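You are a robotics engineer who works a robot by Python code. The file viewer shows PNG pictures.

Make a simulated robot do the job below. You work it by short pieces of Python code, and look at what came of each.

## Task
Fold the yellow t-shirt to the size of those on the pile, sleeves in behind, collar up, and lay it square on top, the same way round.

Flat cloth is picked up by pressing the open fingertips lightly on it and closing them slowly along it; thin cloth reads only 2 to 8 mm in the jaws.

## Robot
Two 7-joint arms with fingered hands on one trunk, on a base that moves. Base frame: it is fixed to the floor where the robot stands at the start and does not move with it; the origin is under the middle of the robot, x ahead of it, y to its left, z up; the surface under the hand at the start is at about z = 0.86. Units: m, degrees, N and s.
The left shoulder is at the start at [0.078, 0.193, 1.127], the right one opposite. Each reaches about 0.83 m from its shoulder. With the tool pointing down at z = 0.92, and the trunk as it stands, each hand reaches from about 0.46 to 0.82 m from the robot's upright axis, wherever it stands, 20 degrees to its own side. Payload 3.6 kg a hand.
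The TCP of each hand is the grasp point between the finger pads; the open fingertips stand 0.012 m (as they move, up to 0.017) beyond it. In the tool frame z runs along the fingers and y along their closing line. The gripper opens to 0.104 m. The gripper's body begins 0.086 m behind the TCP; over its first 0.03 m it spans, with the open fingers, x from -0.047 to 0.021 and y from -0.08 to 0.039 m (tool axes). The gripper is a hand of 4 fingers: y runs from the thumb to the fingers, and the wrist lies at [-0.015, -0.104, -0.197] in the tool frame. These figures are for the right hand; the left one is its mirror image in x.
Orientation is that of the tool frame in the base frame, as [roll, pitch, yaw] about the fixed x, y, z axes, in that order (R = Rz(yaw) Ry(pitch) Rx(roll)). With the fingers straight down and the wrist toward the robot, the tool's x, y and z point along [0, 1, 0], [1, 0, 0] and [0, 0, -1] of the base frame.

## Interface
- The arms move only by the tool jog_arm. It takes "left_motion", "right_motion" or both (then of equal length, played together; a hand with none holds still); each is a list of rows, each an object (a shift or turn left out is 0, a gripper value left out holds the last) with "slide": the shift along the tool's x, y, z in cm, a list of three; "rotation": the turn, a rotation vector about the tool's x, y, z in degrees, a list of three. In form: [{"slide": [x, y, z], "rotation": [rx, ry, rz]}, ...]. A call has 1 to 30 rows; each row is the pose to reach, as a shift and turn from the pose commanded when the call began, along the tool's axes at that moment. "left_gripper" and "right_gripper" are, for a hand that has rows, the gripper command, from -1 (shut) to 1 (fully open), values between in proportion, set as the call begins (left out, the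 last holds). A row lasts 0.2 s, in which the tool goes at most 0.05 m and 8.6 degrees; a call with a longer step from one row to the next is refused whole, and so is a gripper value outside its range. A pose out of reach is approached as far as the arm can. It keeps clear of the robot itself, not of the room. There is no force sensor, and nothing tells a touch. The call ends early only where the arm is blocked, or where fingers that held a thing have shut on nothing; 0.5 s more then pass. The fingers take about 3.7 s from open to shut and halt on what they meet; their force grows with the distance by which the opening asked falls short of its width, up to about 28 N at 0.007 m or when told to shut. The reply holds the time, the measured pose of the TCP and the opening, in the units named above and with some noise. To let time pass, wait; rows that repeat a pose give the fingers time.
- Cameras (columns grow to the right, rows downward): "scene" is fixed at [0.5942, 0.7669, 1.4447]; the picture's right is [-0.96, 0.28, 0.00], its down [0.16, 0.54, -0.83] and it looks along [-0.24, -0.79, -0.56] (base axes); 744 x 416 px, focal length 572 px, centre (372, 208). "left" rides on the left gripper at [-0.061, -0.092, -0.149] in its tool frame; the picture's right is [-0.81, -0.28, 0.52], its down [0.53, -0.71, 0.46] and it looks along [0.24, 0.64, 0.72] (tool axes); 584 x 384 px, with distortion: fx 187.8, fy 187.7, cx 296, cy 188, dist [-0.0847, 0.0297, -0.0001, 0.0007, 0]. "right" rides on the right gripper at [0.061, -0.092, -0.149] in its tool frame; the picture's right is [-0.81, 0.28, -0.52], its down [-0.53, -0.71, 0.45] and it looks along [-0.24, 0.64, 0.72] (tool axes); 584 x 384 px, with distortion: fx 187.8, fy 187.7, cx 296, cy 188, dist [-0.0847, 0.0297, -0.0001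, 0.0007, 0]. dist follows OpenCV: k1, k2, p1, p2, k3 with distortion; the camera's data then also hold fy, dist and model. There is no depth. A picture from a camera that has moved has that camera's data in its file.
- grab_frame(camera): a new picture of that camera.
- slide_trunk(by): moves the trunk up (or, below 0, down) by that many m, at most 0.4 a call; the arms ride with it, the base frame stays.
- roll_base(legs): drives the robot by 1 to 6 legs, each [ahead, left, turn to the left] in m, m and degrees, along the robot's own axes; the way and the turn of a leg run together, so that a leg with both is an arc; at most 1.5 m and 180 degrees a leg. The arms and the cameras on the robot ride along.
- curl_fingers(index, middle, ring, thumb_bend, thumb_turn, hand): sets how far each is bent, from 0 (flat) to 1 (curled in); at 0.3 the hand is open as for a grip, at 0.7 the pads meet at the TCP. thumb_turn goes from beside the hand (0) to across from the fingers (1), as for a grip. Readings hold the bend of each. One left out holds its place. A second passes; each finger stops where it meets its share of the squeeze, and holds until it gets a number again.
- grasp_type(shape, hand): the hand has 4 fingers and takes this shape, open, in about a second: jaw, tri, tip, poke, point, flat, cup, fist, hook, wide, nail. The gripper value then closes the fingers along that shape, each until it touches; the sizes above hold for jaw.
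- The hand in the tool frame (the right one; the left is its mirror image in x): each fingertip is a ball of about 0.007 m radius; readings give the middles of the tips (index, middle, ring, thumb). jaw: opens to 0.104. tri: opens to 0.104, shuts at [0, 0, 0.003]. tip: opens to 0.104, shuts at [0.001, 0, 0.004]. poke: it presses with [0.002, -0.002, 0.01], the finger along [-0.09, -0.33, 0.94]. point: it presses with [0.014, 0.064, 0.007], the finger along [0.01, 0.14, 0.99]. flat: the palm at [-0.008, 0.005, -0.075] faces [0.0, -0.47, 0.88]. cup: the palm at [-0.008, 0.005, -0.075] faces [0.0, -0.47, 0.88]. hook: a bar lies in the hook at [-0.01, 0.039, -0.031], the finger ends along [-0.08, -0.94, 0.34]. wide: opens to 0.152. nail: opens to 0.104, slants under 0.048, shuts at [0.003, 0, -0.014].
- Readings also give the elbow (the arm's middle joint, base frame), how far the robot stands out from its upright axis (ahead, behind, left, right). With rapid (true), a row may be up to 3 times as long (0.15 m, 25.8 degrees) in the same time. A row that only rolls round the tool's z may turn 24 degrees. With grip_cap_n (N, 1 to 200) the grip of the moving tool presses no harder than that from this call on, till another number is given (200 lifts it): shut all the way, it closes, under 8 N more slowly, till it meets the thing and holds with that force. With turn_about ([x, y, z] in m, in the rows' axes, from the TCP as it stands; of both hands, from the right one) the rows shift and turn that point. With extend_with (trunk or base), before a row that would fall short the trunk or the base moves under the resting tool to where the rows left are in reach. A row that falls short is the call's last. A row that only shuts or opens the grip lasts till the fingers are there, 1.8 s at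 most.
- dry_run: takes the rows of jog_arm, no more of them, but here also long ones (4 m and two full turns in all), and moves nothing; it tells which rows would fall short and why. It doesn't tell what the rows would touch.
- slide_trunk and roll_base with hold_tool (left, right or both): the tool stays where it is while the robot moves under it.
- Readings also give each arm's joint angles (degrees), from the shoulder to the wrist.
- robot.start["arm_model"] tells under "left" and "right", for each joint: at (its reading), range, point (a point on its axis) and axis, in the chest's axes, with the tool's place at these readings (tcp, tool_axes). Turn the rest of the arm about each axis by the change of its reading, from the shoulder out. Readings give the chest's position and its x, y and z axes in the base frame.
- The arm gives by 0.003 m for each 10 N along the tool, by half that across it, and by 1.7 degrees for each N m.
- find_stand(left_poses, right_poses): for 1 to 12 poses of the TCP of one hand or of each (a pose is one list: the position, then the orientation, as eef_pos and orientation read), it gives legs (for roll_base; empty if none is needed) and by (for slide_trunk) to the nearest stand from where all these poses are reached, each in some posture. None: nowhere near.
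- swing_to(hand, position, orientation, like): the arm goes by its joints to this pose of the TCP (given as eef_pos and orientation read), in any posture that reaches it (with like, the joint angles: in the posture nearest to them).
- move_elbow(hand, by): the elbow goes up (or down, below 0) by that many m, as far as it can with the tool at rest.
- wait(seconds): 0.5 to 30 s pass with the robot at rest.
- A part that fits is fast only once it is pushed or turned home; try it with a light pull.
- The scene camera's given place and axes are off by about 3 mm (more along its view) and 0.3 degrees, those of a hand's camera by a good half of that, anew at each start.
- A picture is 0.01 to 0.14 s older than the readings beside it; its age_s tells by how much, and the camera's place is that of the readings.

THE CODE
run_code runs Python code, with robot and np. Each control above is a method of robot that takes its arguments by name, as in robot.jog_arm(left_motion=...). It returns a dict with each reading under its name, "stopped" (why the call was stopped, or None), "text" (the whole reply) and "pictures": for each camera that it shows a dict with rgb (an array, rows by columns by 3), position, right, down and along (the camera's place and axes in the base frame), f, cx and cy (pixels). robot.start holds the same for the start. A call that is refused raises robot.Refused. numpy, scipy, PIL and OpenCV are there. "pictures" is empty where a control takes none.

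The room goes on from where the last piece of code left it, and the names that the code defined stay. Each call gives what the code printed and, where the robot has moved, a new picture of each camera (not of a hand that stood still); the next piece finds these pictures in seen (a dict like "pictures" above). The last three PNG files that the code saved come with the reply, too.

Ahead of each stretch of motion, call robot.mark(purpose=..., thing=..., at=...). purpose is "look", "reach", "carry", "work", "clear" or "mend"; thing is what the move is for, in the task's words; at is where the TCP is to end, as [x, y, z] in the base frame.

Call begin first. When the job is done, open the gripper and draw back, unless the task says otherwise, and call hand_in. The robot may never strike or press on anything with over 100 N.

Request:
begin()

```text
The code runs in /workdir/runs/start0.
time_s: 0.0
left_eef_pos: [0.3564, 0.3996, 1.0894]
left_orientation: [-180.0, 0.0, 90.0]
left_finger_gap: 0.1038
left_shape: jaw
left_bend: [0.3, 0.3, 0.3, 0.3, 0.97]
left_fingertips: [[-0.0061, 0.0581, 0.0034], [0.0113, 0.0593, 0.0039], [0.0283, 0.0599, 0.0002], [-0.0003, -0.0581, 0.0013]]
left_joint angles: [-1.9, 77.1, 77.7, 126.2, 90.7, -98.4, 23.8]
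left_elbow: [0.06, 0.503, 1.089]
right_eef_pos: [0.3554, -0.0058, 1.1127]
right_orientation: [180.0, 0.0, 89.9]
right_finger_gap: 0.1038
right_shape: jaw
right_bend: [0.3, 0.3, 0.3, 0.3, 0.97]
right_fingertips: [[0.0058, 0.0576, 0.0029], [-0.0112, 0.0591, 0.0043], [-0.0285, 0.0596, 0.0002], [-0.0011, -0.0589, 0.002]]
right_joint angles: [154.7, 25.5, -77.8, 130.4, -85.3, 100.2, -75.0]
right_elbow: [0.319, -0.301, 1.295]
trunk travel left (down, up): [-0.36, 0.176]
robot x, y, heading: [0.0026, 0.0001, -0.1]
stands out: [0.43, 0.27, 0.57, 0.37]
chest position: [0.0604, -0.0, 1.1373]
chest axes: [[0.8568, 0.0, -0.5156], [0.0, 1.0, 0.0], [0.5156, 0.0, 0.8568]]
at 0 s; pictures: scene, right, left
```

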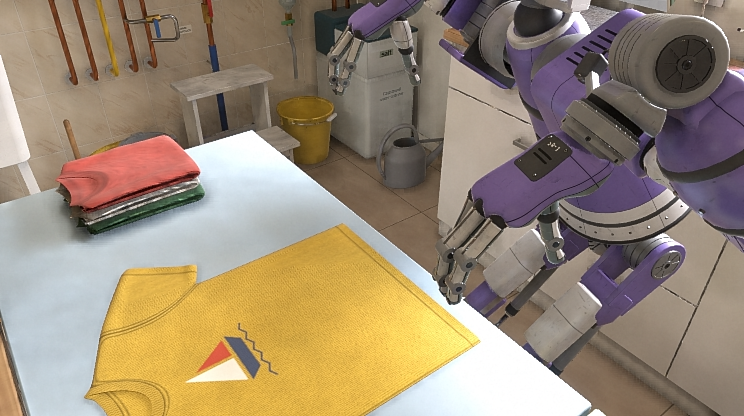

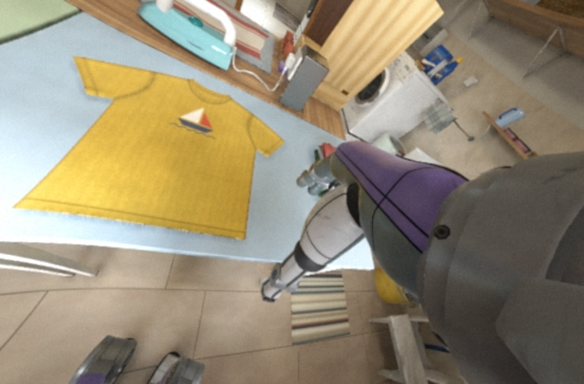

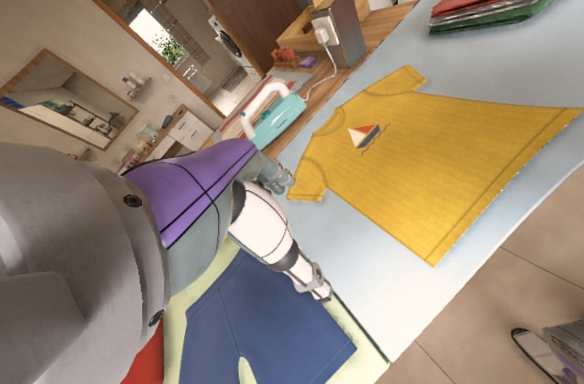

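```python
import cv2, json
from PIL import Image
st=robot.start
print(st.keys())
for k,v in st.items():
    if k not in ('pictures','text'): print(k, v)
for c,p in st['pictures'].items():
    print(c,{k:(v if k!='rgb' else v.shape) for k,v in p.items()})
def proj(p,P):
    P=np.asarray(P,float); d=P-np.array(p['position'])
    x=d@np.array(p['right']); y=d@np.array(p['down']); z=d@np.array(p['along'])
    z=np.where(z<1e-3,np.nan,z)
    a=x/z;b=y/z
    if 'dist' in p and p['dist'] is not None:
        k1,k2,p1,p2,k3=p['dist']; r2=a*a+b*b
        rad=1+k1*r2+k2*r2**2+k3*r2**3
        a,b=a*rad+2*p1*a*b+p2*(r2+2*a*a), b*rad+p1*(r2+2*b*b)+2*p2*a*b
    return np.stack([p['f']*a+p['cx'],p.get('fy',p['f'])*b+p['cy']],-1)
def ray(p,u,v):
    a=(u-p['cx'])/p['f']; b=(v-p['cy'])/p.get('fy',p['f'])
    if 'dist' in p and p['dist'] is not None:
        r=cv2.undistortPointsIter(np.array([[[a,b]]],float),np.eye(3),np.array(p['dist'],float),None,None,(3,100,1e-9))
        a,b=r[0,0]
    d=a*np.array(p['right'])+b*np.array(p['down'])+np.array(p['along'])
    return np.array(p['position']),d/np.linalg.norm(d)
def onz(p,u,v,z):
    o,d=ray(p,u,v); return o+d*(z-o[2])/d[2]
def tri(*obs):
    A=np.zeros((3,3));b=np.zeros(3);R=[]
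    for p,u,v in obs:
        o,d=ray(p,u,v);M=np.eye(3)-np.outer(d,d);A+=M;b+=M@o;R.append((o,M))
    X=np.linalg.solve(A,b); return X,[float(np.linalg.norm(M@(X-o))) for o,M in R]
def topview(p,z,xr=(0.25,1.15),yr=(-0.6,0.8),s=800,grid=0.1):
    xs=np.arange(xr[1],xr[0],-1/s); ys=np.arange(yr[1],yr[0],-1/s)
    X,Y=np.meshgrid(xs,ys,indexing='ij')
    uv=proj(p,np.stack([X,Y,np.full_like(X,z)],-1)); uv=np.nan_to_num(uv,nan=-10).astype(np.float32)
    im=cv2.remap(np.ascontiguousarray(p['rgb']),uv[...,0],uv[...,1],cv2.INTER_CUBIC)
    if grid:
        ov=im.copy()
        for x in np.arange(np.ceil(xr[0]/grid)*grid,xr[1],grid):
            r=int(round((xr[1]-x)*s)); cv2.line(ov,(0,r),(im.shape[1],r),(0,0,0),1); cv2.putText(im,'%.2f'%x,(2,r-2),0,0.45,(255,0,0),1);cv2.putText(ov,'%.2f'%x,(2,r-2),0,0.45,(255,0,0),1)
        for y in np.arange(np.ceil(yr[0]/grid)*grid,yr[1],grid):
            c=int(round((yr[1]-y)*s)); cv2.line(ov,(c,0),(c,im.shape[0]),(0,0,0),1); cv2.putText(im,'%.2f'%y,(c+2,12),0,0.45,(255,0,0),1);cv2.putText(ov,'%.2f'%y,(c+2,12),0,0.45,(255,0,0),1)
        im=cv2.addWeighted(im,0.7,ov,0.3,0)
    return im
def save(im,name,k=1):
    if k!=1: im=cv2.resize(im,None,fx=k,fy=k,interpolation=cv2.INTER_CUBIC)
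    Image.fromarray(im).save(name)
P0=st['pictures']
for c in P0: save(topview(P0[c],0.86),f'top_{c}.png')
```

```text
dict_keys(['stopped', 'text', 'time_s', 'left_eef_pos', 'left_orientation', 'left_finger_gap', 'left_shape', 'left_bend', 'left_fingertips', 'left_joint angles', 'left_elbow', 'right_eef_pos', 'right_orientation', 'right_finger_gap', 'right_shape', 'right_bend', 'right_fingertips', 'right_joint angles', 'right_elbow', 'trunk travel left (down, up)', 'robot x, y, heading', 'stands out', 'chest position', 'chest axes', 'pictures', 'arm_model'])
stopped None
time_s 0.0
left_eef_pos [0.3564, 0.3996, 1.0894]
left_orientation [-180.0, 0.0, 90.0]
left_finger_gap 0.1038
left_shape jaw
left_bend [0.3, 0.3, 0.3, 0.3, 0.97]
left_fingertips [[-0.0061, 0.0581, 0.0034], [0.0113, 0.0593, 0.0039], [0.0283, 0.0599, 0.0002], [-0.0003, -0.0581, 0.0013]]
left_joint angles [-1.9, 77.1, 77.7, 126.2, 90.7, -98.4, 23.8]
left_elbow [0.06, 0.503, 1.089]
right_eef_pos [0.3554, -0.0058, 1.1127]
right_orientation [180.0, 0.0, 89.9]
right_finger_gap 0.1038
right_shape jaw
right_bend [0.3, 0.3, 0.3, 0.3, 0.97]
right_fingertips [[0.0058, 0.0576, 0.0029], [-0.0112, 0.0591, 0.0043], [-0.0285, 0.0596, 0.0002], [-0.0011, -0.0589, 0.002]]
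right_joint angles [154.7, 25.5, -77.8, 130.4, -85.3, 100.2, -75.0]
right_elbow [0.319, -0.301, 1.295]
trunk travel left (down, up) [-0.36, 0.176]
robot x, y, heading [0.0026, 0.0001, -0.1]
stands out [0.43, 0.27, 0.57, 0.37]
chest position [0.0604, -0.0, 1.1373]
chest axes [[0.8568, 0.0, -0.5156], [0.0, 1.0, 0.0], [0.5156, 0.0, 0.8568]]
arm_model {'left': {'at': [-1.91, 77.14, 77.68, 126.19, 90.74, -98.43, 23.84], 'range': [[-66.0, 170.0], [-23.0, 147.0], [-147.0, 147.0], [2.0, 144.0], [-164.0, 164.0], [-115.0, 115.0], [-172.0, 172.0]], 'point': [[0.02, 0.1246, 0.0], [0.02, 0.1926, 0.0], [0.0193, 0.2839, -0.0208], [0.0248, 0.5031, -0.0418], [0.0475, 0.4929, 0.0516], [0.0871, 0.4145, 0.2266], [0.1381, 0.4145, 0.2061]], 'axis': [[0.0, -1.0, 0.0], [0.9994, 0.0, -0.0334], [0.0074, -0.9749, 0.2224], [0.9695, -0.0475, -0.2405], [-0.2022, 0.4003, -0.8938], [-0.1512, -0.9145, -0.3753], [-0.9275, 0.0, 0.3738]], 'slides': [False, False, False, False, False, False, False], 'tcp': [0.2783, 0.3996, 0.1115], 'tool_axes': [[0.0001, 1.0, 0.0004], [0.8567, -0.0003, 0.5158], [0.5158, 0.0003, -0.8567]]}, 'right': {'at': [154.66, 25.54, -77.84, 130.4, -85.29, 100.21, -74.97], 'range': [[-66.0, 170.0], [-23.0, 147.0], [-147.0, 147.0], [2.0, 144.0], [-164.0, 164.0], [-115.0, 115.0], [-172.0, 172.0]], 'point': [[0.02, -0.1246, 0.0], [0.02, -0.1926, 0.0], [0.0561, -0.233, 0.0763], [0.1402, -0.3014, 0.2682], [0.1248, -0.2067, 0.2795], [0.0743, -0.0204, 0.2463], [0.1253, -0.0205, 0.2257]], 'axis': [[0.0, -1.0, 0.0], [0.9038, 0.0, -0.428], [0.3862, -0.4312, 0.8154], [-0.9224, -0.19, 0.3363], [-0.2578, 0.9512, -0.1697], [-0.3624, -0.2581, -0.8956], [0.9272, -0.0019, -0.3747]], 'slides': [False, False, False, False, False, False, False], 'tcp': [0.2655, -0.0058, 0.131], 'tool_axes': [[0.0022, 1.0,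 0.0004], [0.8572, -0.0021, 0.515], [0.515, -0.0008, -0.8572]]}}
scene {'position': array([0.5942, 0.7669, 1.4447]), 'right': array([-0.9585,  0.285 ,  0.    ]), 'down': array([ 0.1609,  0.5411, -0.8254]), 'along': array([-0.2352, -0.7912, -0.5645]), 'f': 571.5, 'cx': 372.0, 'cy': 208.0, 'age_s': 0.057, 'rgb': (416, 744, 3)}
right {'position': array([0.2644, 0.0564, 1.2625]), 'right': array([ 0.2725, -0.8116,  0.5168]), 'down': array([-0.7158, -0.53  , -0.4547]), 'along': array([ 0.643 , -0.2461, -0.7253]), 'f': 187.8, 'cx': 296.0, 'cy': 188.0, 'fy': 187.7, 'dist': array([-0.0847,  0.0297, -0.0001,  0.0007,  0.    ]), 'model': 'radial', 'age_s': 0.019, 'rgb': (384, 584, 3)}
left {'position': array([0.2654, 0.3398, 1.2394]), 'right': array([-0.2768, -0.8091, -0.5184]), 'down': array([-0.7121,  0.5349, -0.4547]), 'along': array([ 0.6452,  0.2433, -0.7242]), 'f': 187.8, 'cx': 296.0, 'cy': 188.0, 'fy': 187.7, 'dist': array([-0.0847,  0.0297, -0.0001,  0.0007,  0.    ]), 'model': 'radial', 'age_s': 0.023, 'rgb': (384, 584, 3)}
at 0 s; pictures: top_scene.png, top_right.png, top_left.png
```

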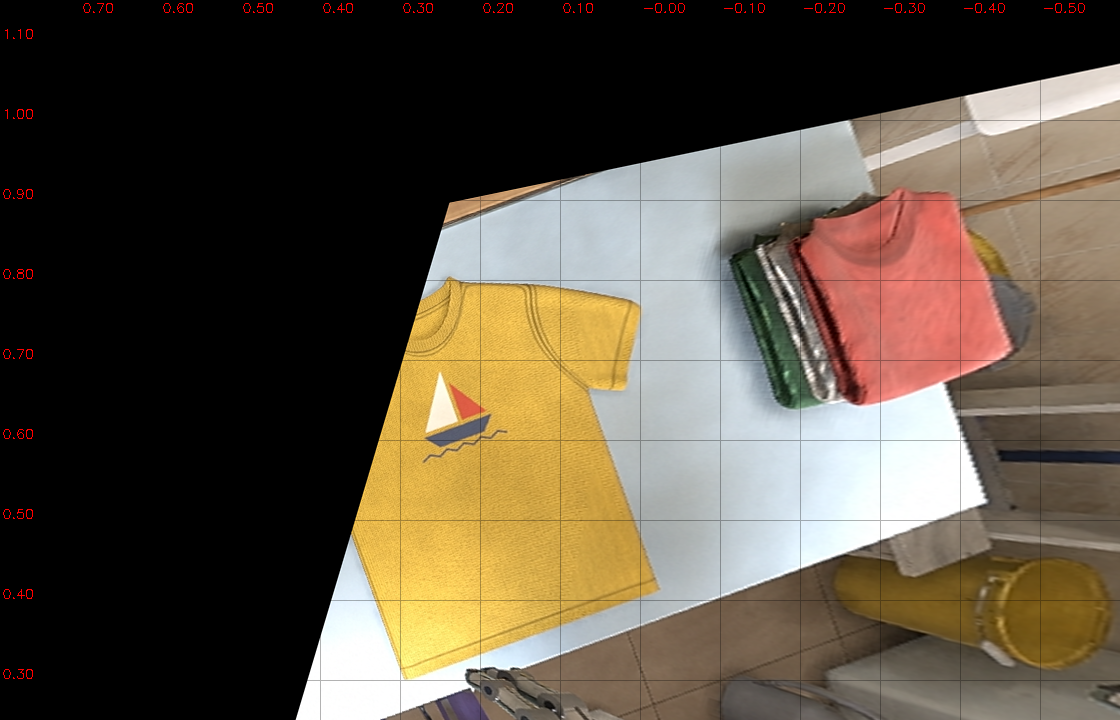

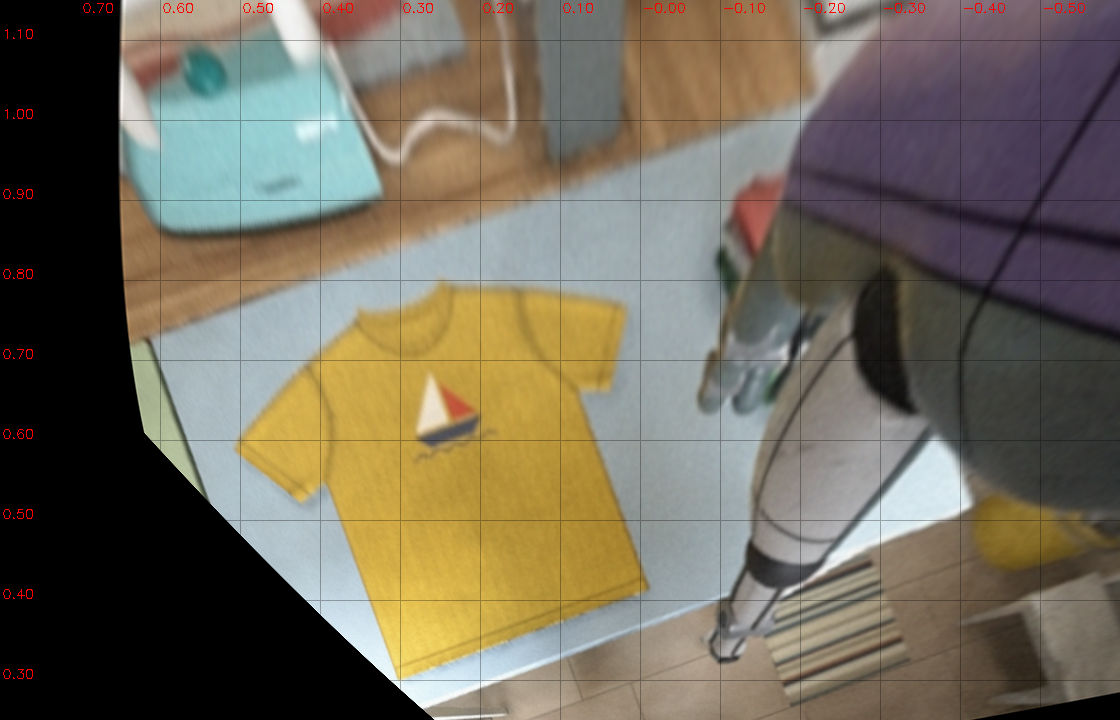

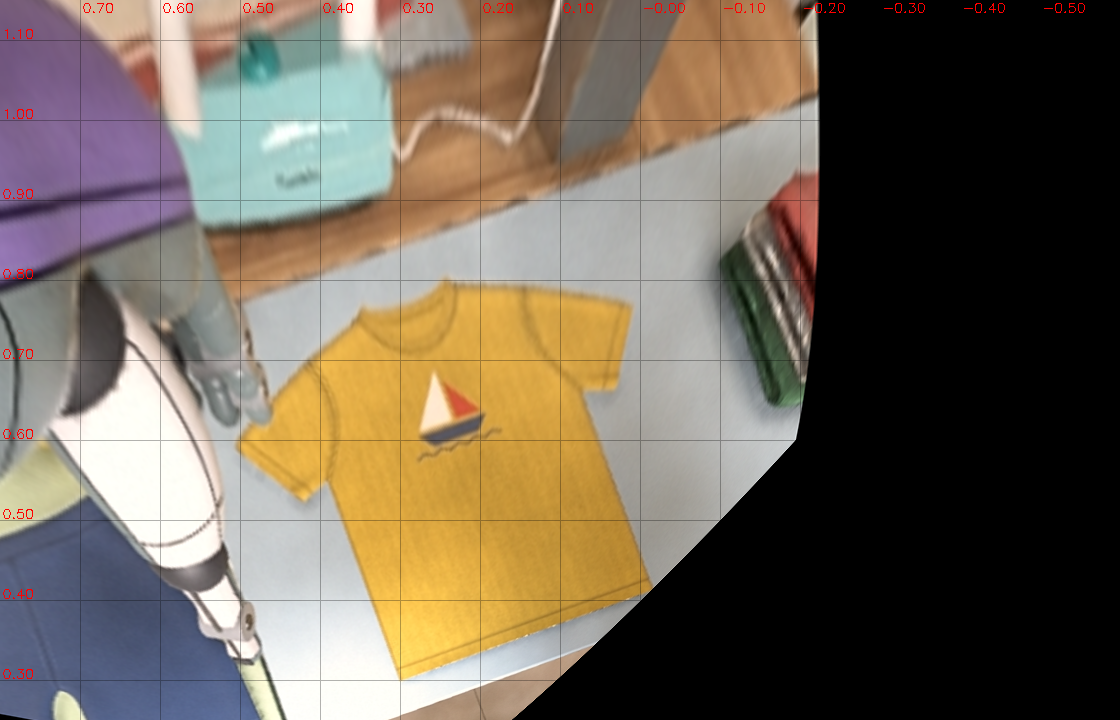

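```python
def crop(p,x0,y0,x1,y1,k,name,step=20):
    im=cv2.resize(np.ascontiguousarray(p['rgb'][y0:y1,x0:x1]),None,fx=k,fy=k,interpolation=cv2.INTER_CUBIC)
    for x in range((x0//step+1)*step,x1,step):
        c=int((x-x0+0.5)*k); cv2.line(im,(c,0),(c,8),(255,0,0),1); cv2.putText(im,str(x),(c-12,20),0,0.4,(255,0,0),1)
    for y in range((y0//step+1)*step,y1,step):
        r=int((y-y0+0.5)*k); cv2.line(im,(0,r),(8,r),(255,0,0),1); cv2.putText(im,str(y),(10,r+4),0,0.4,(255,0,0),1)
    Image.fromarray(im).save(name)
crop(P0['scene'],30,110,240,260,6,'a.png')
crop(P0['left'],400,0,584,130,6,'b.png')
crop(P0['scene'],0,180,520,416,2.5,'c.png')
```

```text
at 0 s; pictures: a.png, b.png, c.png
```

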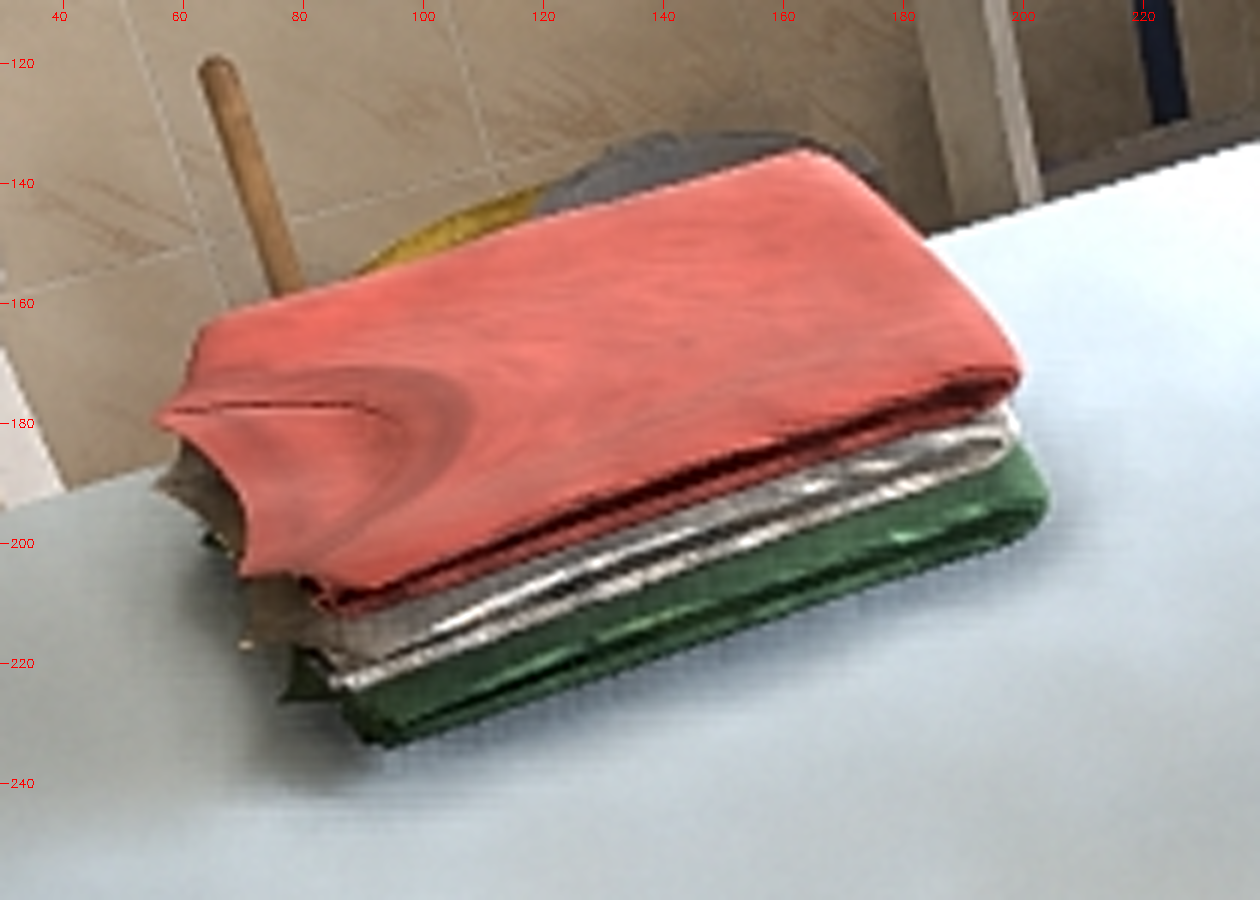

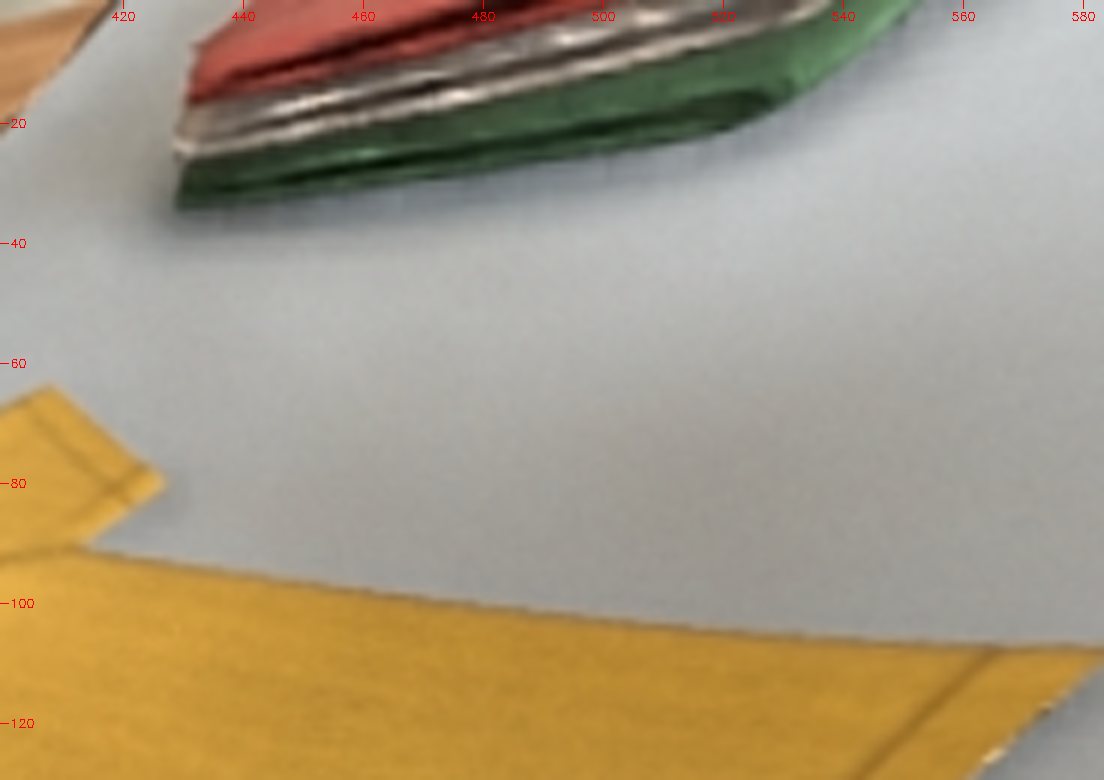

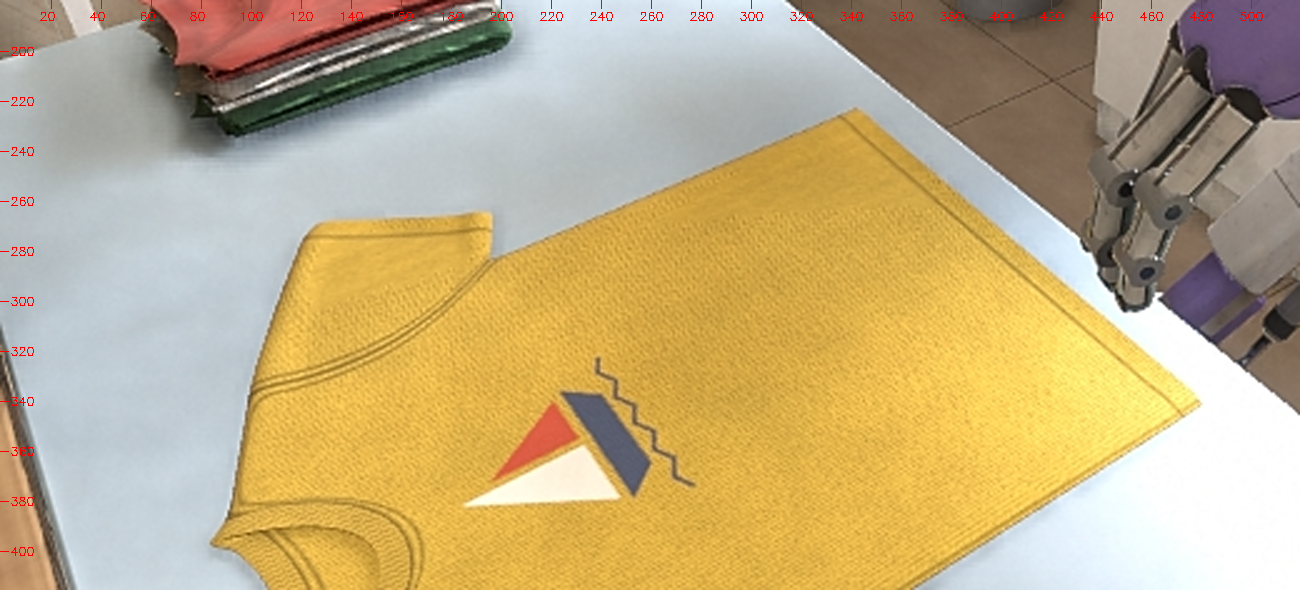

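```python
S,Lc,Rc=P0['scene'],P0['left'],P0['right']
# photoconsistency of the print for the height
def patch(p,z): return cv2.GaussianBlur(topview(p,z,xr=(0.54,0.72),yr=(0.14,0.31),s=1000,grid=0).astype(np.float32),(0,0),2)
for z in np.arange(0.855,0.880,0.002):
    a,b,c=[patch(p,z)[...,0] for p in (S,Lc,Rc)]
    f=lambda a,b: np.corrcoef(a.ravel(),b.ravel())[0,1]
    print(round(z,3),round(f(a,b),3),round(f(a,c),3),round(f(b,c),3))
print(tri((S,93,233.5),(Lc,429.5,34)))
print(tri((S,85,211),(Lc,431,16.5)))
print(tri((S,85,223),(Lc,429,25)))
print(tri((S,70,205),(Lc,432,7.5)))
TH=np.radians(19.5); U=np.array([np.cos(TH),np.sin(TH),0]); V=np.array([-np.sin(TH),np.cos(TH),0]); Z=np.array([0,0,1.])
def W(u,v,z): return u*U+v*V+z*Z
def T(P): P=np.asarray(P); return np.array([P@U,P@V,P[2]])
def tv(p,z,ur=(0.3,1.0),vr=(-0.65,0.4),s=1100,grid=0.05):
    us=np.arange(ur[1],ur[0],-1/s); vs=np.arange(vr[1],vr[0],-1/s)
    A,B=np.meshgrid(us,vs,indexing='ij')
    uv=proj(p,A[...,None]*U+B[...,None]*V+z*Z); uv=np.nan_to_num(uv,nan=-10).astype(np.float32)
    im=cv2.remap(np.ascontiguousarray(p['rgb']),uv[...,0],uv[...,1],cv2.INTER_CUBIC)
    if grid:
        ov=im.copy()
        for x in np.arange(np.ceil(ur[0]/grid)*grid,ur[1],grid):
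            r=int(round((ur[1]-x)*s)); cv2.line(ov,(0,r),(im.shape[1],r),(0,0,0),1)
            for I in (im,ov): cv2.putText(I,'%.2f'%x,(2,r-2),0,0.4,(255,0,0),1)
        for y in np.arange(np.ceil(vr[0]/grid)*grid,vr[1],grid):
            c=int(round((vr[1]-y)*s)); cv2.line(ov,(c,0),(c,im.shape[0]),(0,0,0),1)
            for I in (im,ov): cv2.putText(I,'%.2f'%y,(c+2,12),0,0.4,(255,0,0),1)
        im=cv2.addWeighted(im,0.78,ov,0.22,0)
    return im
save(tv(S,0.866),'a.png'); save(tv(Rc,0.866),'b.png'); save(tv(S,0.915,ur=(0.45,0.9),vr=(-0.7,-0.25),s=2000),'c.png')
```

```text
0.855 0.325 0.281 0.896
0.857 0.421 0.382 0.921
0.859 0.52 0.486 0.944
0.861 0.61 0.581 0.963
0.863 0.676 0.647 0.976
0.865 0.703 0.669 0.982
0.867 0.686 0.638 0.979
0.869 0.634 0.562 0.967
0.871 0.557 0.457 0.947
0.873 0.467 0.344 0.919
0.875 0.37 0.237 0.886
0.877 0.277 0.148 0.849
0.879 0.199 0.078 0.81
(array([ 0.82416496, -0.10219959,  0.86323025]), [0.0040199429589654195, 0.004019942958965631])
(array([ 0.82585594, -0.10672187,  0.9059023 ]), [0.004562517319480216, 0.004562517319480377])
(array([ 0.8316916 , -0.1060257 ,  0.88391193]), [0.004000571115164103, 0.0040005711151641496])
(array([ 0.85036171, -0.12743981,  0.91052411]), [0.0033221496428694455, 0.0033221496428693354])
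at 0 s; pictures: a.png, b.png, c.png
```

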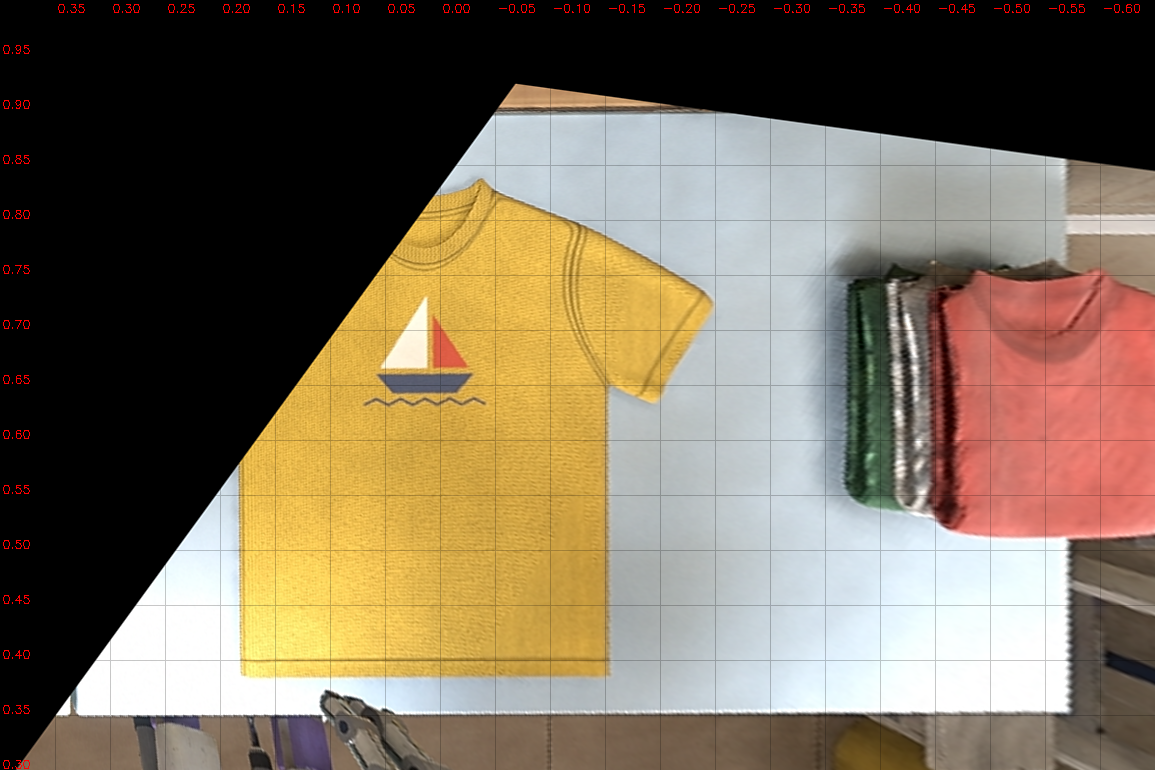

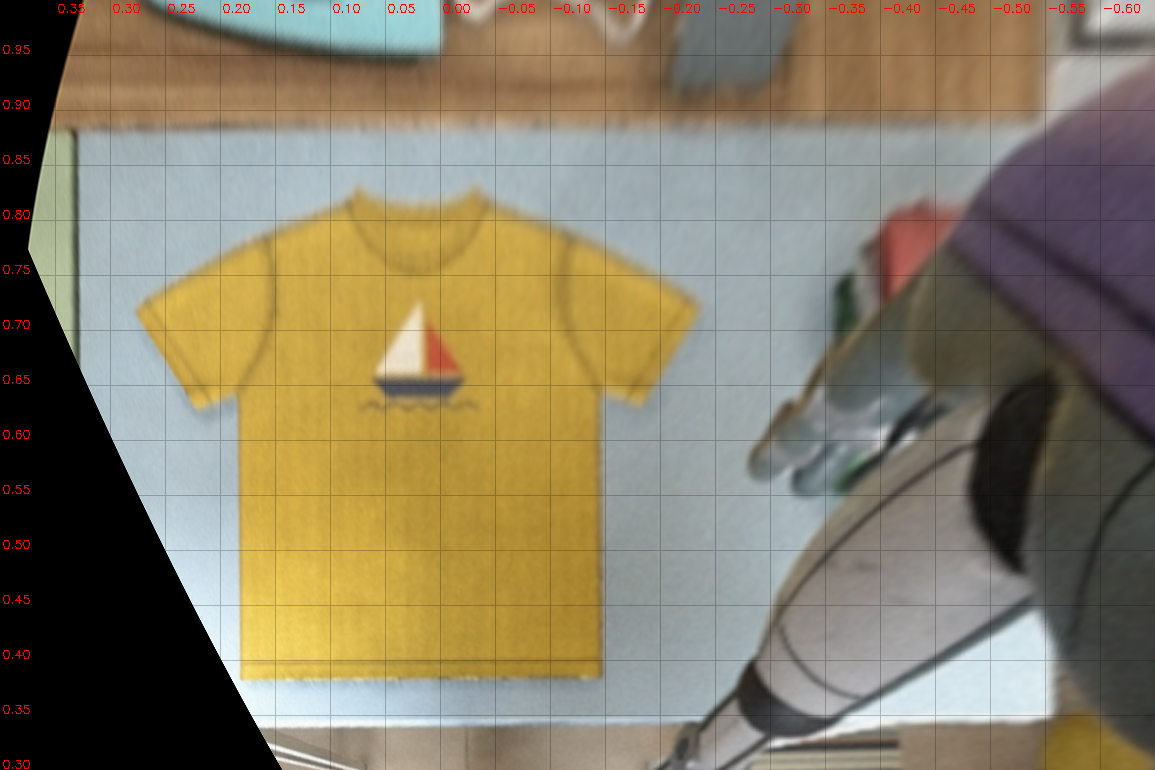

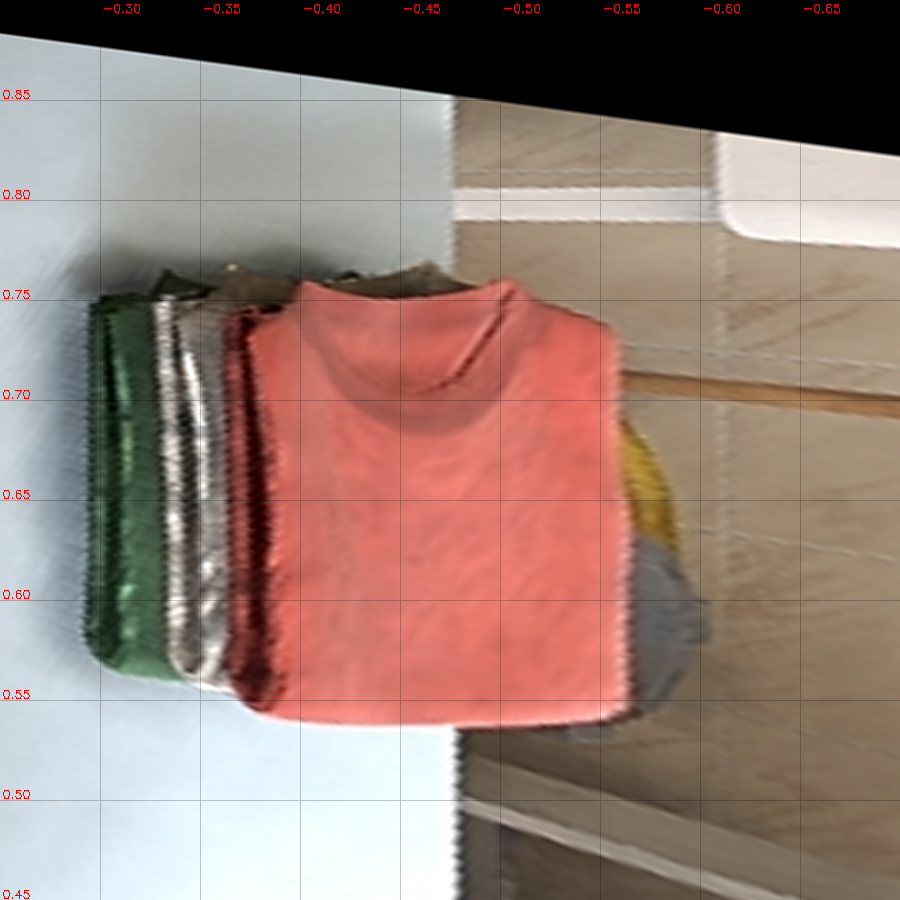

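```python
from scipy.spatial.transform import Rotation as Rot, Slerp
from scipy.optimize import least_squares
AM=st['arm_model']
Rdown=np.array([[0,1,0],[1,0,0],[0,0,-1.]]).T
def Rt(yaw=0,tilt=0,roll=0):
    # table-frame yaw of the thumb->fingers line; tilt>0: fingers point ahead (along that line); roll>0: fingers point to the left
    return Rot.from_euler('z',np.degrees(TH)+yaw,degrees=True).as_matrix()@Rot.from_euler('y',-tilt,degrees=True).as_matrix()@Rot.from_euler('x',roll,degrees=True).as_matrix()@Rdown
def rpy(R): return Rot.from_matrix(R).as_euler('xyz',degrees=True)
def pose(u,v,z,yaw=0,tilt=0,roll=0): return [float(x) for x in list(W(u,v,z))+list(rpy(Rt(yaw,tilt,roll)))]
print(pose(0.4,0.16,0.878,-40))
for name,l,r in [('hem',[pose(0.41,0.16,0.878,-40)],[pose(0.41,-0.125,0.878,40)]),
                 ('hem0',[pose(0.41,0.16,0.878,0)],[pose(0.41,-0.125,0.878,0)]),
                 ('top',[pose(0.42,0.16,1.33,-20,45)],[pose(0.42,-0.125,1.33,20,45)]),
                 ('far',[pose(0.80,0.12,0.878,-10)],[pose(0.80,-0.165,0.878,10)]),
                 ('far2',[pose(0.85,0.12,0.878,-10)],[pose(0.85,-0.165,0.878,10)]),
                 ('both',[pose(0.41,0.16,0.878,-40),pose(0.80,0.12,0.878,-10)],[pose(0.41,-0.125,0.878,40),pose(0.80,-0.165,0.878,10)])]:
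    print(name,robot.find_stand(left_poses=l,right_poses=r))
for px in [(130,340),(190,358)]: print(T(onz(Rc,*px,0.05)), onz(Rc,*px,0.05))
crop(S,400,0,744,416,2.5,'a.png')
save(Rc['rgb'],'b.png',2)
```

```text
[0.32364749895946804, 0.2843453822682569, 0.878, 180.0, 0.0, 69.5]
hem {'stopped': None, 'text': 'legs: []\nby: 0.1', 'legs': [], 'by': 0.1, 'pictures': {}}
hem0 {'stopped': None, 'text': 'legs: []\nby: 0.1', 'legs': [], 'by': 0.1, 'pictures': {}}
top {'stopped': None, 'text': 'legs: []\nby: 0.0', 'legs': [], 'by': 0.0, 'pictures': {}}
far {'stopped': None, 'text': 'legs: [[0.225, 0.075, 0.0]]\nby: 0.0', 'legs': [[0.225, 0.075, 0.0]], 'by': 0.0, 'pictures': {}}
far2 {'stopped': None, 'text': 'legs: [[0.225, 0.075, 0.0], [0.0, 0.0, 15.0]]\nby: 0.0', 'legs': [[0.225, 0.075, 0.0], [0.0, 0.0, 15.0]], 'by': 0.0, 'pictures': {}}
both {'stopped': None, 'text': 'legs: [[0.225, -0.15, 0.0], [0.0, 0.0, 15.0]]\nby: 0.0', 'legs': [[0.225, -0.15, 0.0], [0.0, 0.0, 15.0]], 'by': 0.0, 'pictures': {}}
[0.11906974 0.06704703 0.05      ] [0.08985932 0.10294761 0.05      ]
[ 0.03044387 -0.18530675  0.05      ] [ 0.09055431 -0.16451546  0.05      ]
at 0 s; pictures: scene, a.png, b.png
```

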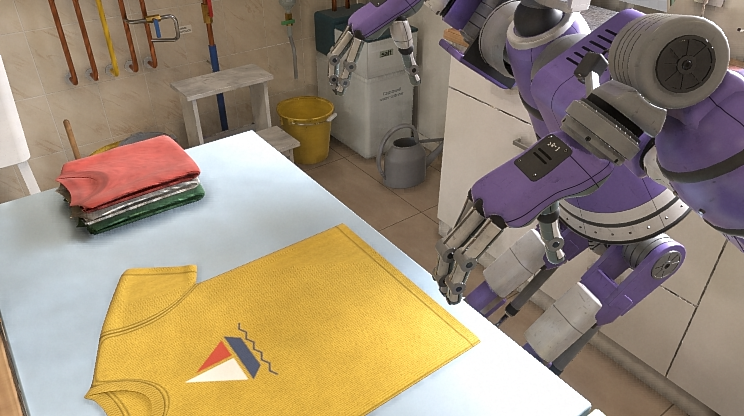

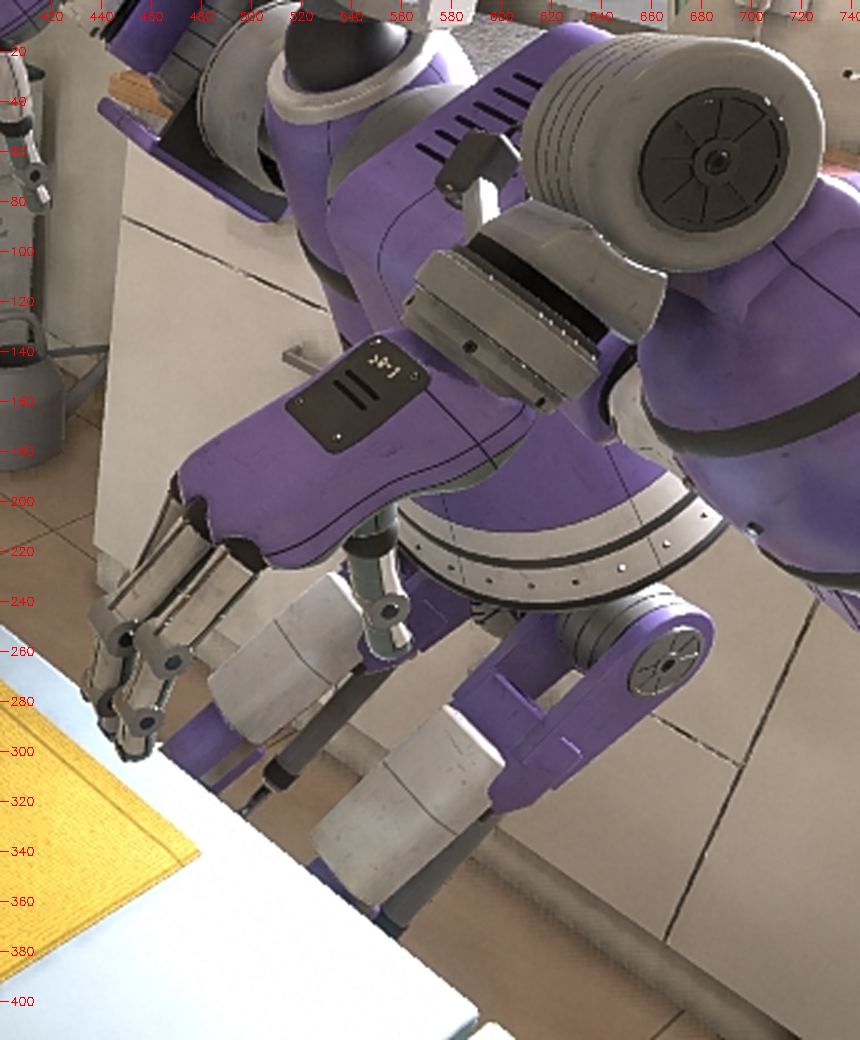

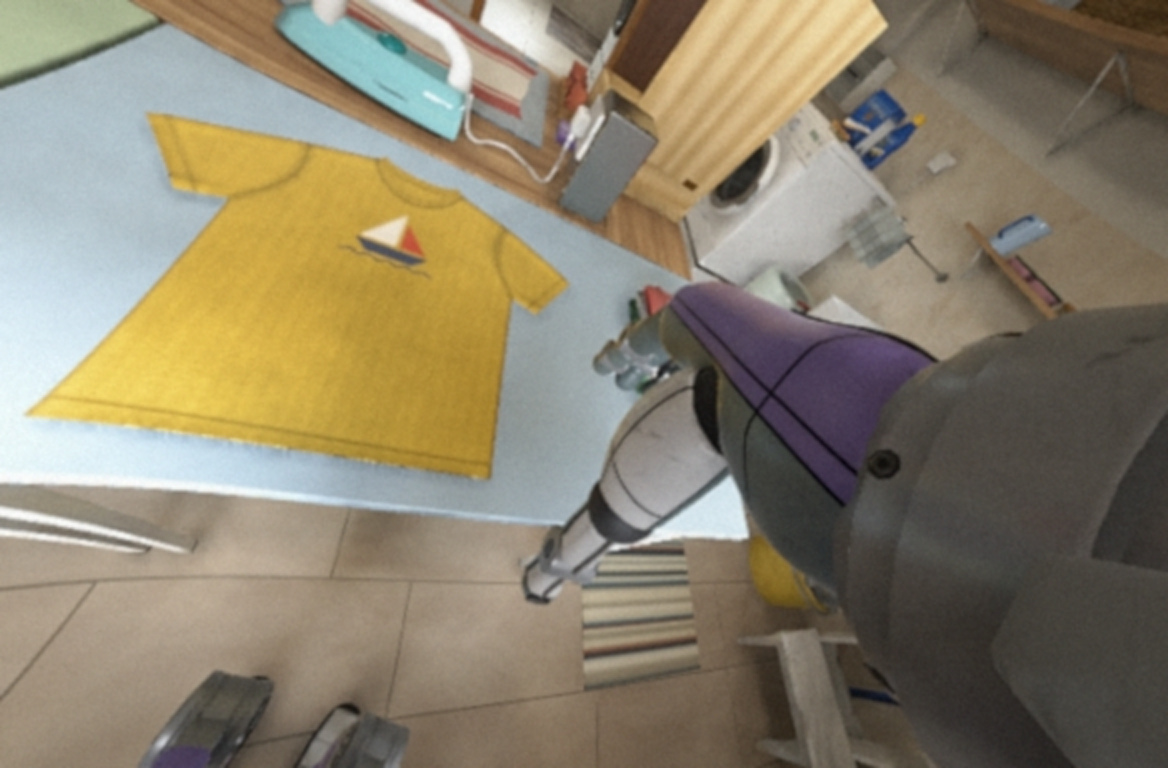

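```python
def rodr(a,t):
    a=np.array(a)/np.linalg.norm(a); K=np.array([[0,-a[2],a[1]],[a[2],0,-a[0]],[-a[1],a[0],0]])
    return np.eye(3)+np.sin(t)*K+(1-np.cos(t))*K@K
def fk(side,q,chest):
    m=AM[side]; R=np.eye(3); t=np.zeros(3); pts=[]
    for i in range(7):
        p=np.array(m['point'][i]); pts.append(R@p+t)
        Ri=rodr(m['axis'][i],np.radians(q[i]-m['at'][i]))
        t=R@(p-Ri@p)+t; R=R@Ri
    cp,cR=chest
    return cp+cR@(R@np.array(m['tcp'])+t), cR@R@np.array(m['tool_axes']).T, [cp+cR@p for p in pts]
def chest_of(r): return np.array(r['chest position']),np.array(r['chest axes']).T
C0=chest_of(st)
def chest_at(u,v,head,dz=0,C=C0):
    Rz=Rot.from_euler('z',np.degrees(TH)+head,degrees=True).as_matrix()
    return W(u,v,0)+Rz@(C[0]+[0,0,dz]), Rz@C[1]
for s in ('left','right'):
    p,R,pts=fk(s,st[s+'_joint angles'],C0); print(p,rpy(R),np.round(pts,3))
def ik(side,P,R,chest,q0,w=0.002):
    rg=np.array(AM[side]['range'])
    def f(q):
        p,Rr,_=fk(side,q,chest)
        return np.r_[(p-P)*100,Rot.from_matrix(R.T@Rr).as_rotvec()*20,w*(q-q0)]
    s=least_squares(f,np.clip(q0,rg[:,0]+1.1,rg[:,1]-1.1),bounds=(rg[:,0]+1,rg[:,1]-1),max_nfev=60)
    return s.x,np.linalg.norm(s.fun[:6])
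np.set_printoptions(precision=3,suppress=True,linewidth=160)
for bu in (0.0,0.05,0.10):
  ch=chest_at(bu,0.0,0)
  for side,sg in (('left',1),('right',-1)):
    q=np.array(st[side+'_joint angles'])
    for (u,v,z,yaw,tilt) in [(0.42,0.15,1.0,-45,0),(0.405,0.145,0.878,-45,0),(0.42,0.145,1.1,-40,15),(0.42,0.145,1.33,-35,40),(0.6,0.145,1.1,-20,20),(0.80,0.145,0.878,0,0)]:
        q,e=ik(side,W(u,sg*v,z),Rt(sg*yaw,tilt),ch,q)
        print(bu,side,(u,z),q.round(0),round(e,2),T(fk(side,q,ch)[2][3]))
```

```text
[0.35639746 0.39978066 1.08943137] [ 1.79913826e+02 -3.26624050e-02  8.99887496e+01] [[0.078 0.125 1.127]
 [0.078 0.193 1.127]
 [0.066 0.284 1.109]
 [0.06  0.503 1.089]
 [0.128 0.493 1.157]
 [0.252 0.415 1.287]
 [0.285 0.415 1.243]]
[ 0.3552803  -0.00551003  1.11296301] [1.79977107e+02 4.49029436e-02 8.99630898e+01] [[ 0.078 -0.125  1.127]
 [ 0.078 -0.193  1.127]
 [ 0.148 -0.233  1.174]
 [ 0.319 -0.301  1.295]
 [ 0.311 -0.207  1.313]
 [ 0.251 -0.02   1.31 ]
 [ 0.284 -0.02   1.266]]
0.0 left (0.42, 1.0) [-29. 110.  72. 134.  92. -56.  21.] 0.0 [0.198 0.476 1.186]
0.0 left (0.405, 0.878) [-47. 110.  64. 138.  63. -44.  32.] 0.0 [0.208 0.477 1.142]
0.0 left (0.42, 1.1) [-24. 104.  85. 136.  95. -56.  27.] 0.0 [0.164 0.489 1.183]
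0.0 left (0.42, 1.33) [ -9. 110.  98. 120. 101. -57.  32.] 0.0 [0.158 0.477 1.232]
0.0 left (0.6, 1.1) [-33. 125.  81. 110.  70. -51.  47.] 0.0 [0.262 0.432 1.21 ]
0.0 left (0.8, 0.878) [-65. 146.  87.  67.  59. -40.  48.] 7.66 [0.351 0.343 1.097]
0.0 right (0.42, 1.0) [ 132.   71.  -86.  134.  -90.   63. -159.] 0.0 [ 0.206 -0.477  1.153]
0.0 right (0.405, 0.878) [ 115.   72.  -96.  138. -116.   50. -152.] 0.0 [ 0.201 -0.48   1.112]
0.0 right (0.42, 1.1) [ 138.   76.  -75.  136.  -87.   60. -152.] 0.0 [ 0.175 -0.488  1.164]
0.0 right (0.42, 1.33) [ 155.   68.  -62.  120.  -83.   63. -147.] 0.0 [ 0.184 -0.473  1.216]
0.0 right (0.6, 1.1) [ 133.   55.  -82.  110. -113.   59. -137.] 0.0 [ 0.274 -0.433  1.173]
0.0 right (0.8, 0.878) [ 115.    2.  -82.   11. -106.   47. -168.] 1.33 [ 0.389 -0.176  1.098]
0.05 left (0.42, 1.0) [-23. 105.  70. 143.  92. -58.  25.] 0.23 [0.219 0.487 1.18 ]
0.05 left (0.405, 0.878) [-37. 107.  53. 143.  64. -42.  32.] 1.62 [0.239 0.484 1.152]
0.05 left (0.42, 1.1) [-10.  99.  76. 143. 101. -58.  29.] 0.55 [0.184 0.496 1.181]
0.05 left (0.42, 1.33) [  6. 106.  90. 126. 107. -59.  35.] 0.0 [0.176 0.484 1.231]
0.05 left (0.6, 1.1) [-23. 120.  72. 121.  69. -51.  54.] 0.0 [0.279 0.448 1.226]
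0.05 left (0.8, 0.878) [-65. 146.  88.  71.  58. -48.  49.] 4.28 [0.401 0.343 1.097]
0.05 right (0.42, 1.0) [ 136.   76.  -88.  143.  -89.   63. -154.] 0.23 [ 0.227 -0.488  1.155]
0.05 right (0.405, 0.878) [ 123.   76. -105.  143. -115.   48. -152.] 1.62 [ 0.231 -0.488  1.122]
0.05 right (0.42, 1.1) [ 151.   81.  -84.  143.  -80.   61. -150.] 0.55 [ 0.193 -0.496  1.169]
0.05 right (0.42, 1.33) [ 169.   73.  -70.  126.  -76.   64. -143.] 0.0 [ 0.199 -0.483  1.221]
0.05 right (0.6, 1.1) [ 143.   61.  -91.  121. -113.   58. -130.] 0.0 [ 0.292 -0.451  1.192]
0.05 right (0.8, 0.878) [ 118.   20.  -96.   48. -109.   52. -143.] 0.0 [ 0.43  -0.271  1.109]
0.1 left (0.42, 1.0) [-15. 103.  64. 143. 104. -60.  20.] 3.35 [0.256 0.49  1.186]
0.1 left (0.405, 0.878) [-18. 108.  30. 143.  76. -34.  22.] 4.86 [0.277 0.485 1.179]
0.1 left (0.42, 1.1) [ 23.  99.  49. 143. 114. -60.  24.] 3.09 [0.207 0.497 1.196]
0.1 left (0.42, 1.33) [ 39. 105.  63. 129. 116. -57.  36.] 0.0 [0.175 0.487 1.235]
0.1 left (0.6, 1.1) [  0. 120.  49. 132.  70. -46.  63.] 0.0 [0.283 0.452 1.268]
0.1 left (0.8, 0.878) [-65. 146.  90.  76.  57. -57.  52.] 1.21 [0.451 0.343 1.098]
0.1 right (0.42, 1.0) [ 148.   78.  -97.  143.  -78.   64. -159.] 3.35 [ 0.263 -0.492  1.166]
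0.1 right (0.405, 0.878) [ 132.   79. -117.  143. -104.   44. -162.] 4.86 [ 0.262 -0.494  1.13 ]
0.1 right (0.42, 1.1) [ 169.   83.  -95.  143.  -68.   65. -154.] 3.09 [ 0.225 -0.499  1.175]
0.1 right (0.42, 1.33) [ 169.   75.  -61.  129.  -72.   70. -138.] 0.0 [ 0.239 -0.487  1.216]
0.1 right (0.6, 1.1) [ 141.   66.  -85.  132. -112.   64. -126.] 0.0 [ 0.321 -0.466  1.181]
0.1 right (0.8, 0.878) [ 119.   30.  -96.   71. -118.   57. -129.] 0.0 [ 0.461 -0.326  1.112]
at 0 s; pictures: none, as the robot has not moved
```

```python
robot.mark(purpose="reach",thing="hem of the yellow t-shirt",at=[float(x) for x in W(0.41,0.155,0.878)])
r=robot.slide_trunk(by=0.12)
print(r['text'])
last=r
```

```text
time_s: 2.1
left_eef_pos: [0.3572, 0.3993, 1.208]
left_orientation: [179.9, -0.1, 90.0]
left_finger_gap: 0.1038
left_shape: jaw
left_bend: [0.3, 0.3, 0.3, 0.3, 0.97]
left_fingertips: [[-0.0061, 0.0581, 0.0034], [0.0113, 0.0593, 0.0039], [0.0283, 0.0599, 0.0002], [-0.0003, -0.0581, 0.0013]]
left_joint angles: [16.7, 77.5, 46.1, 122.8, 84.8, -100.0, 23.7]
left_elbow: [0.064, 0.502, 1.204]
right_eef_pos: [0.3559, -0.0059, 1.2317]
right_orientation: [179.9, 0.1, 89.9]
right_finger_gap: 0.1038
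right_shape: jaw
right_bend: [0.3, 0.3, 0.3, 0.3, 0.97]
right_fingertips: [[0.0058, 0.0576, 0.0029], [-0.0112, 0.0591, 0.0043], [-0.0285, 0.0596, 0.0002], [-0.0011, -0.0589, 0.002]]
right_joint angles: [130.2, 24.1, -70.4, 126.9, -94.6, 109.0, -80.5]
right_elbow: [0.319, -0.295, 1.366]
trunk travel left (down, up): [-0.48, 0.056]
robot x, y, heading: [0.0027, 0.0001, -0.1]
stands out: [0.43, 0.26, 0.57, 0.36]
chest position: [0.0271, 0.0002, 1.2582]
chest axes: [[0.9435, -0.0001, -0.3314], [0.0, 1.0, -0.0001], [0.3314, 0.0001, 0.9435]]
at 2 s; pictures: scene, right, left
```

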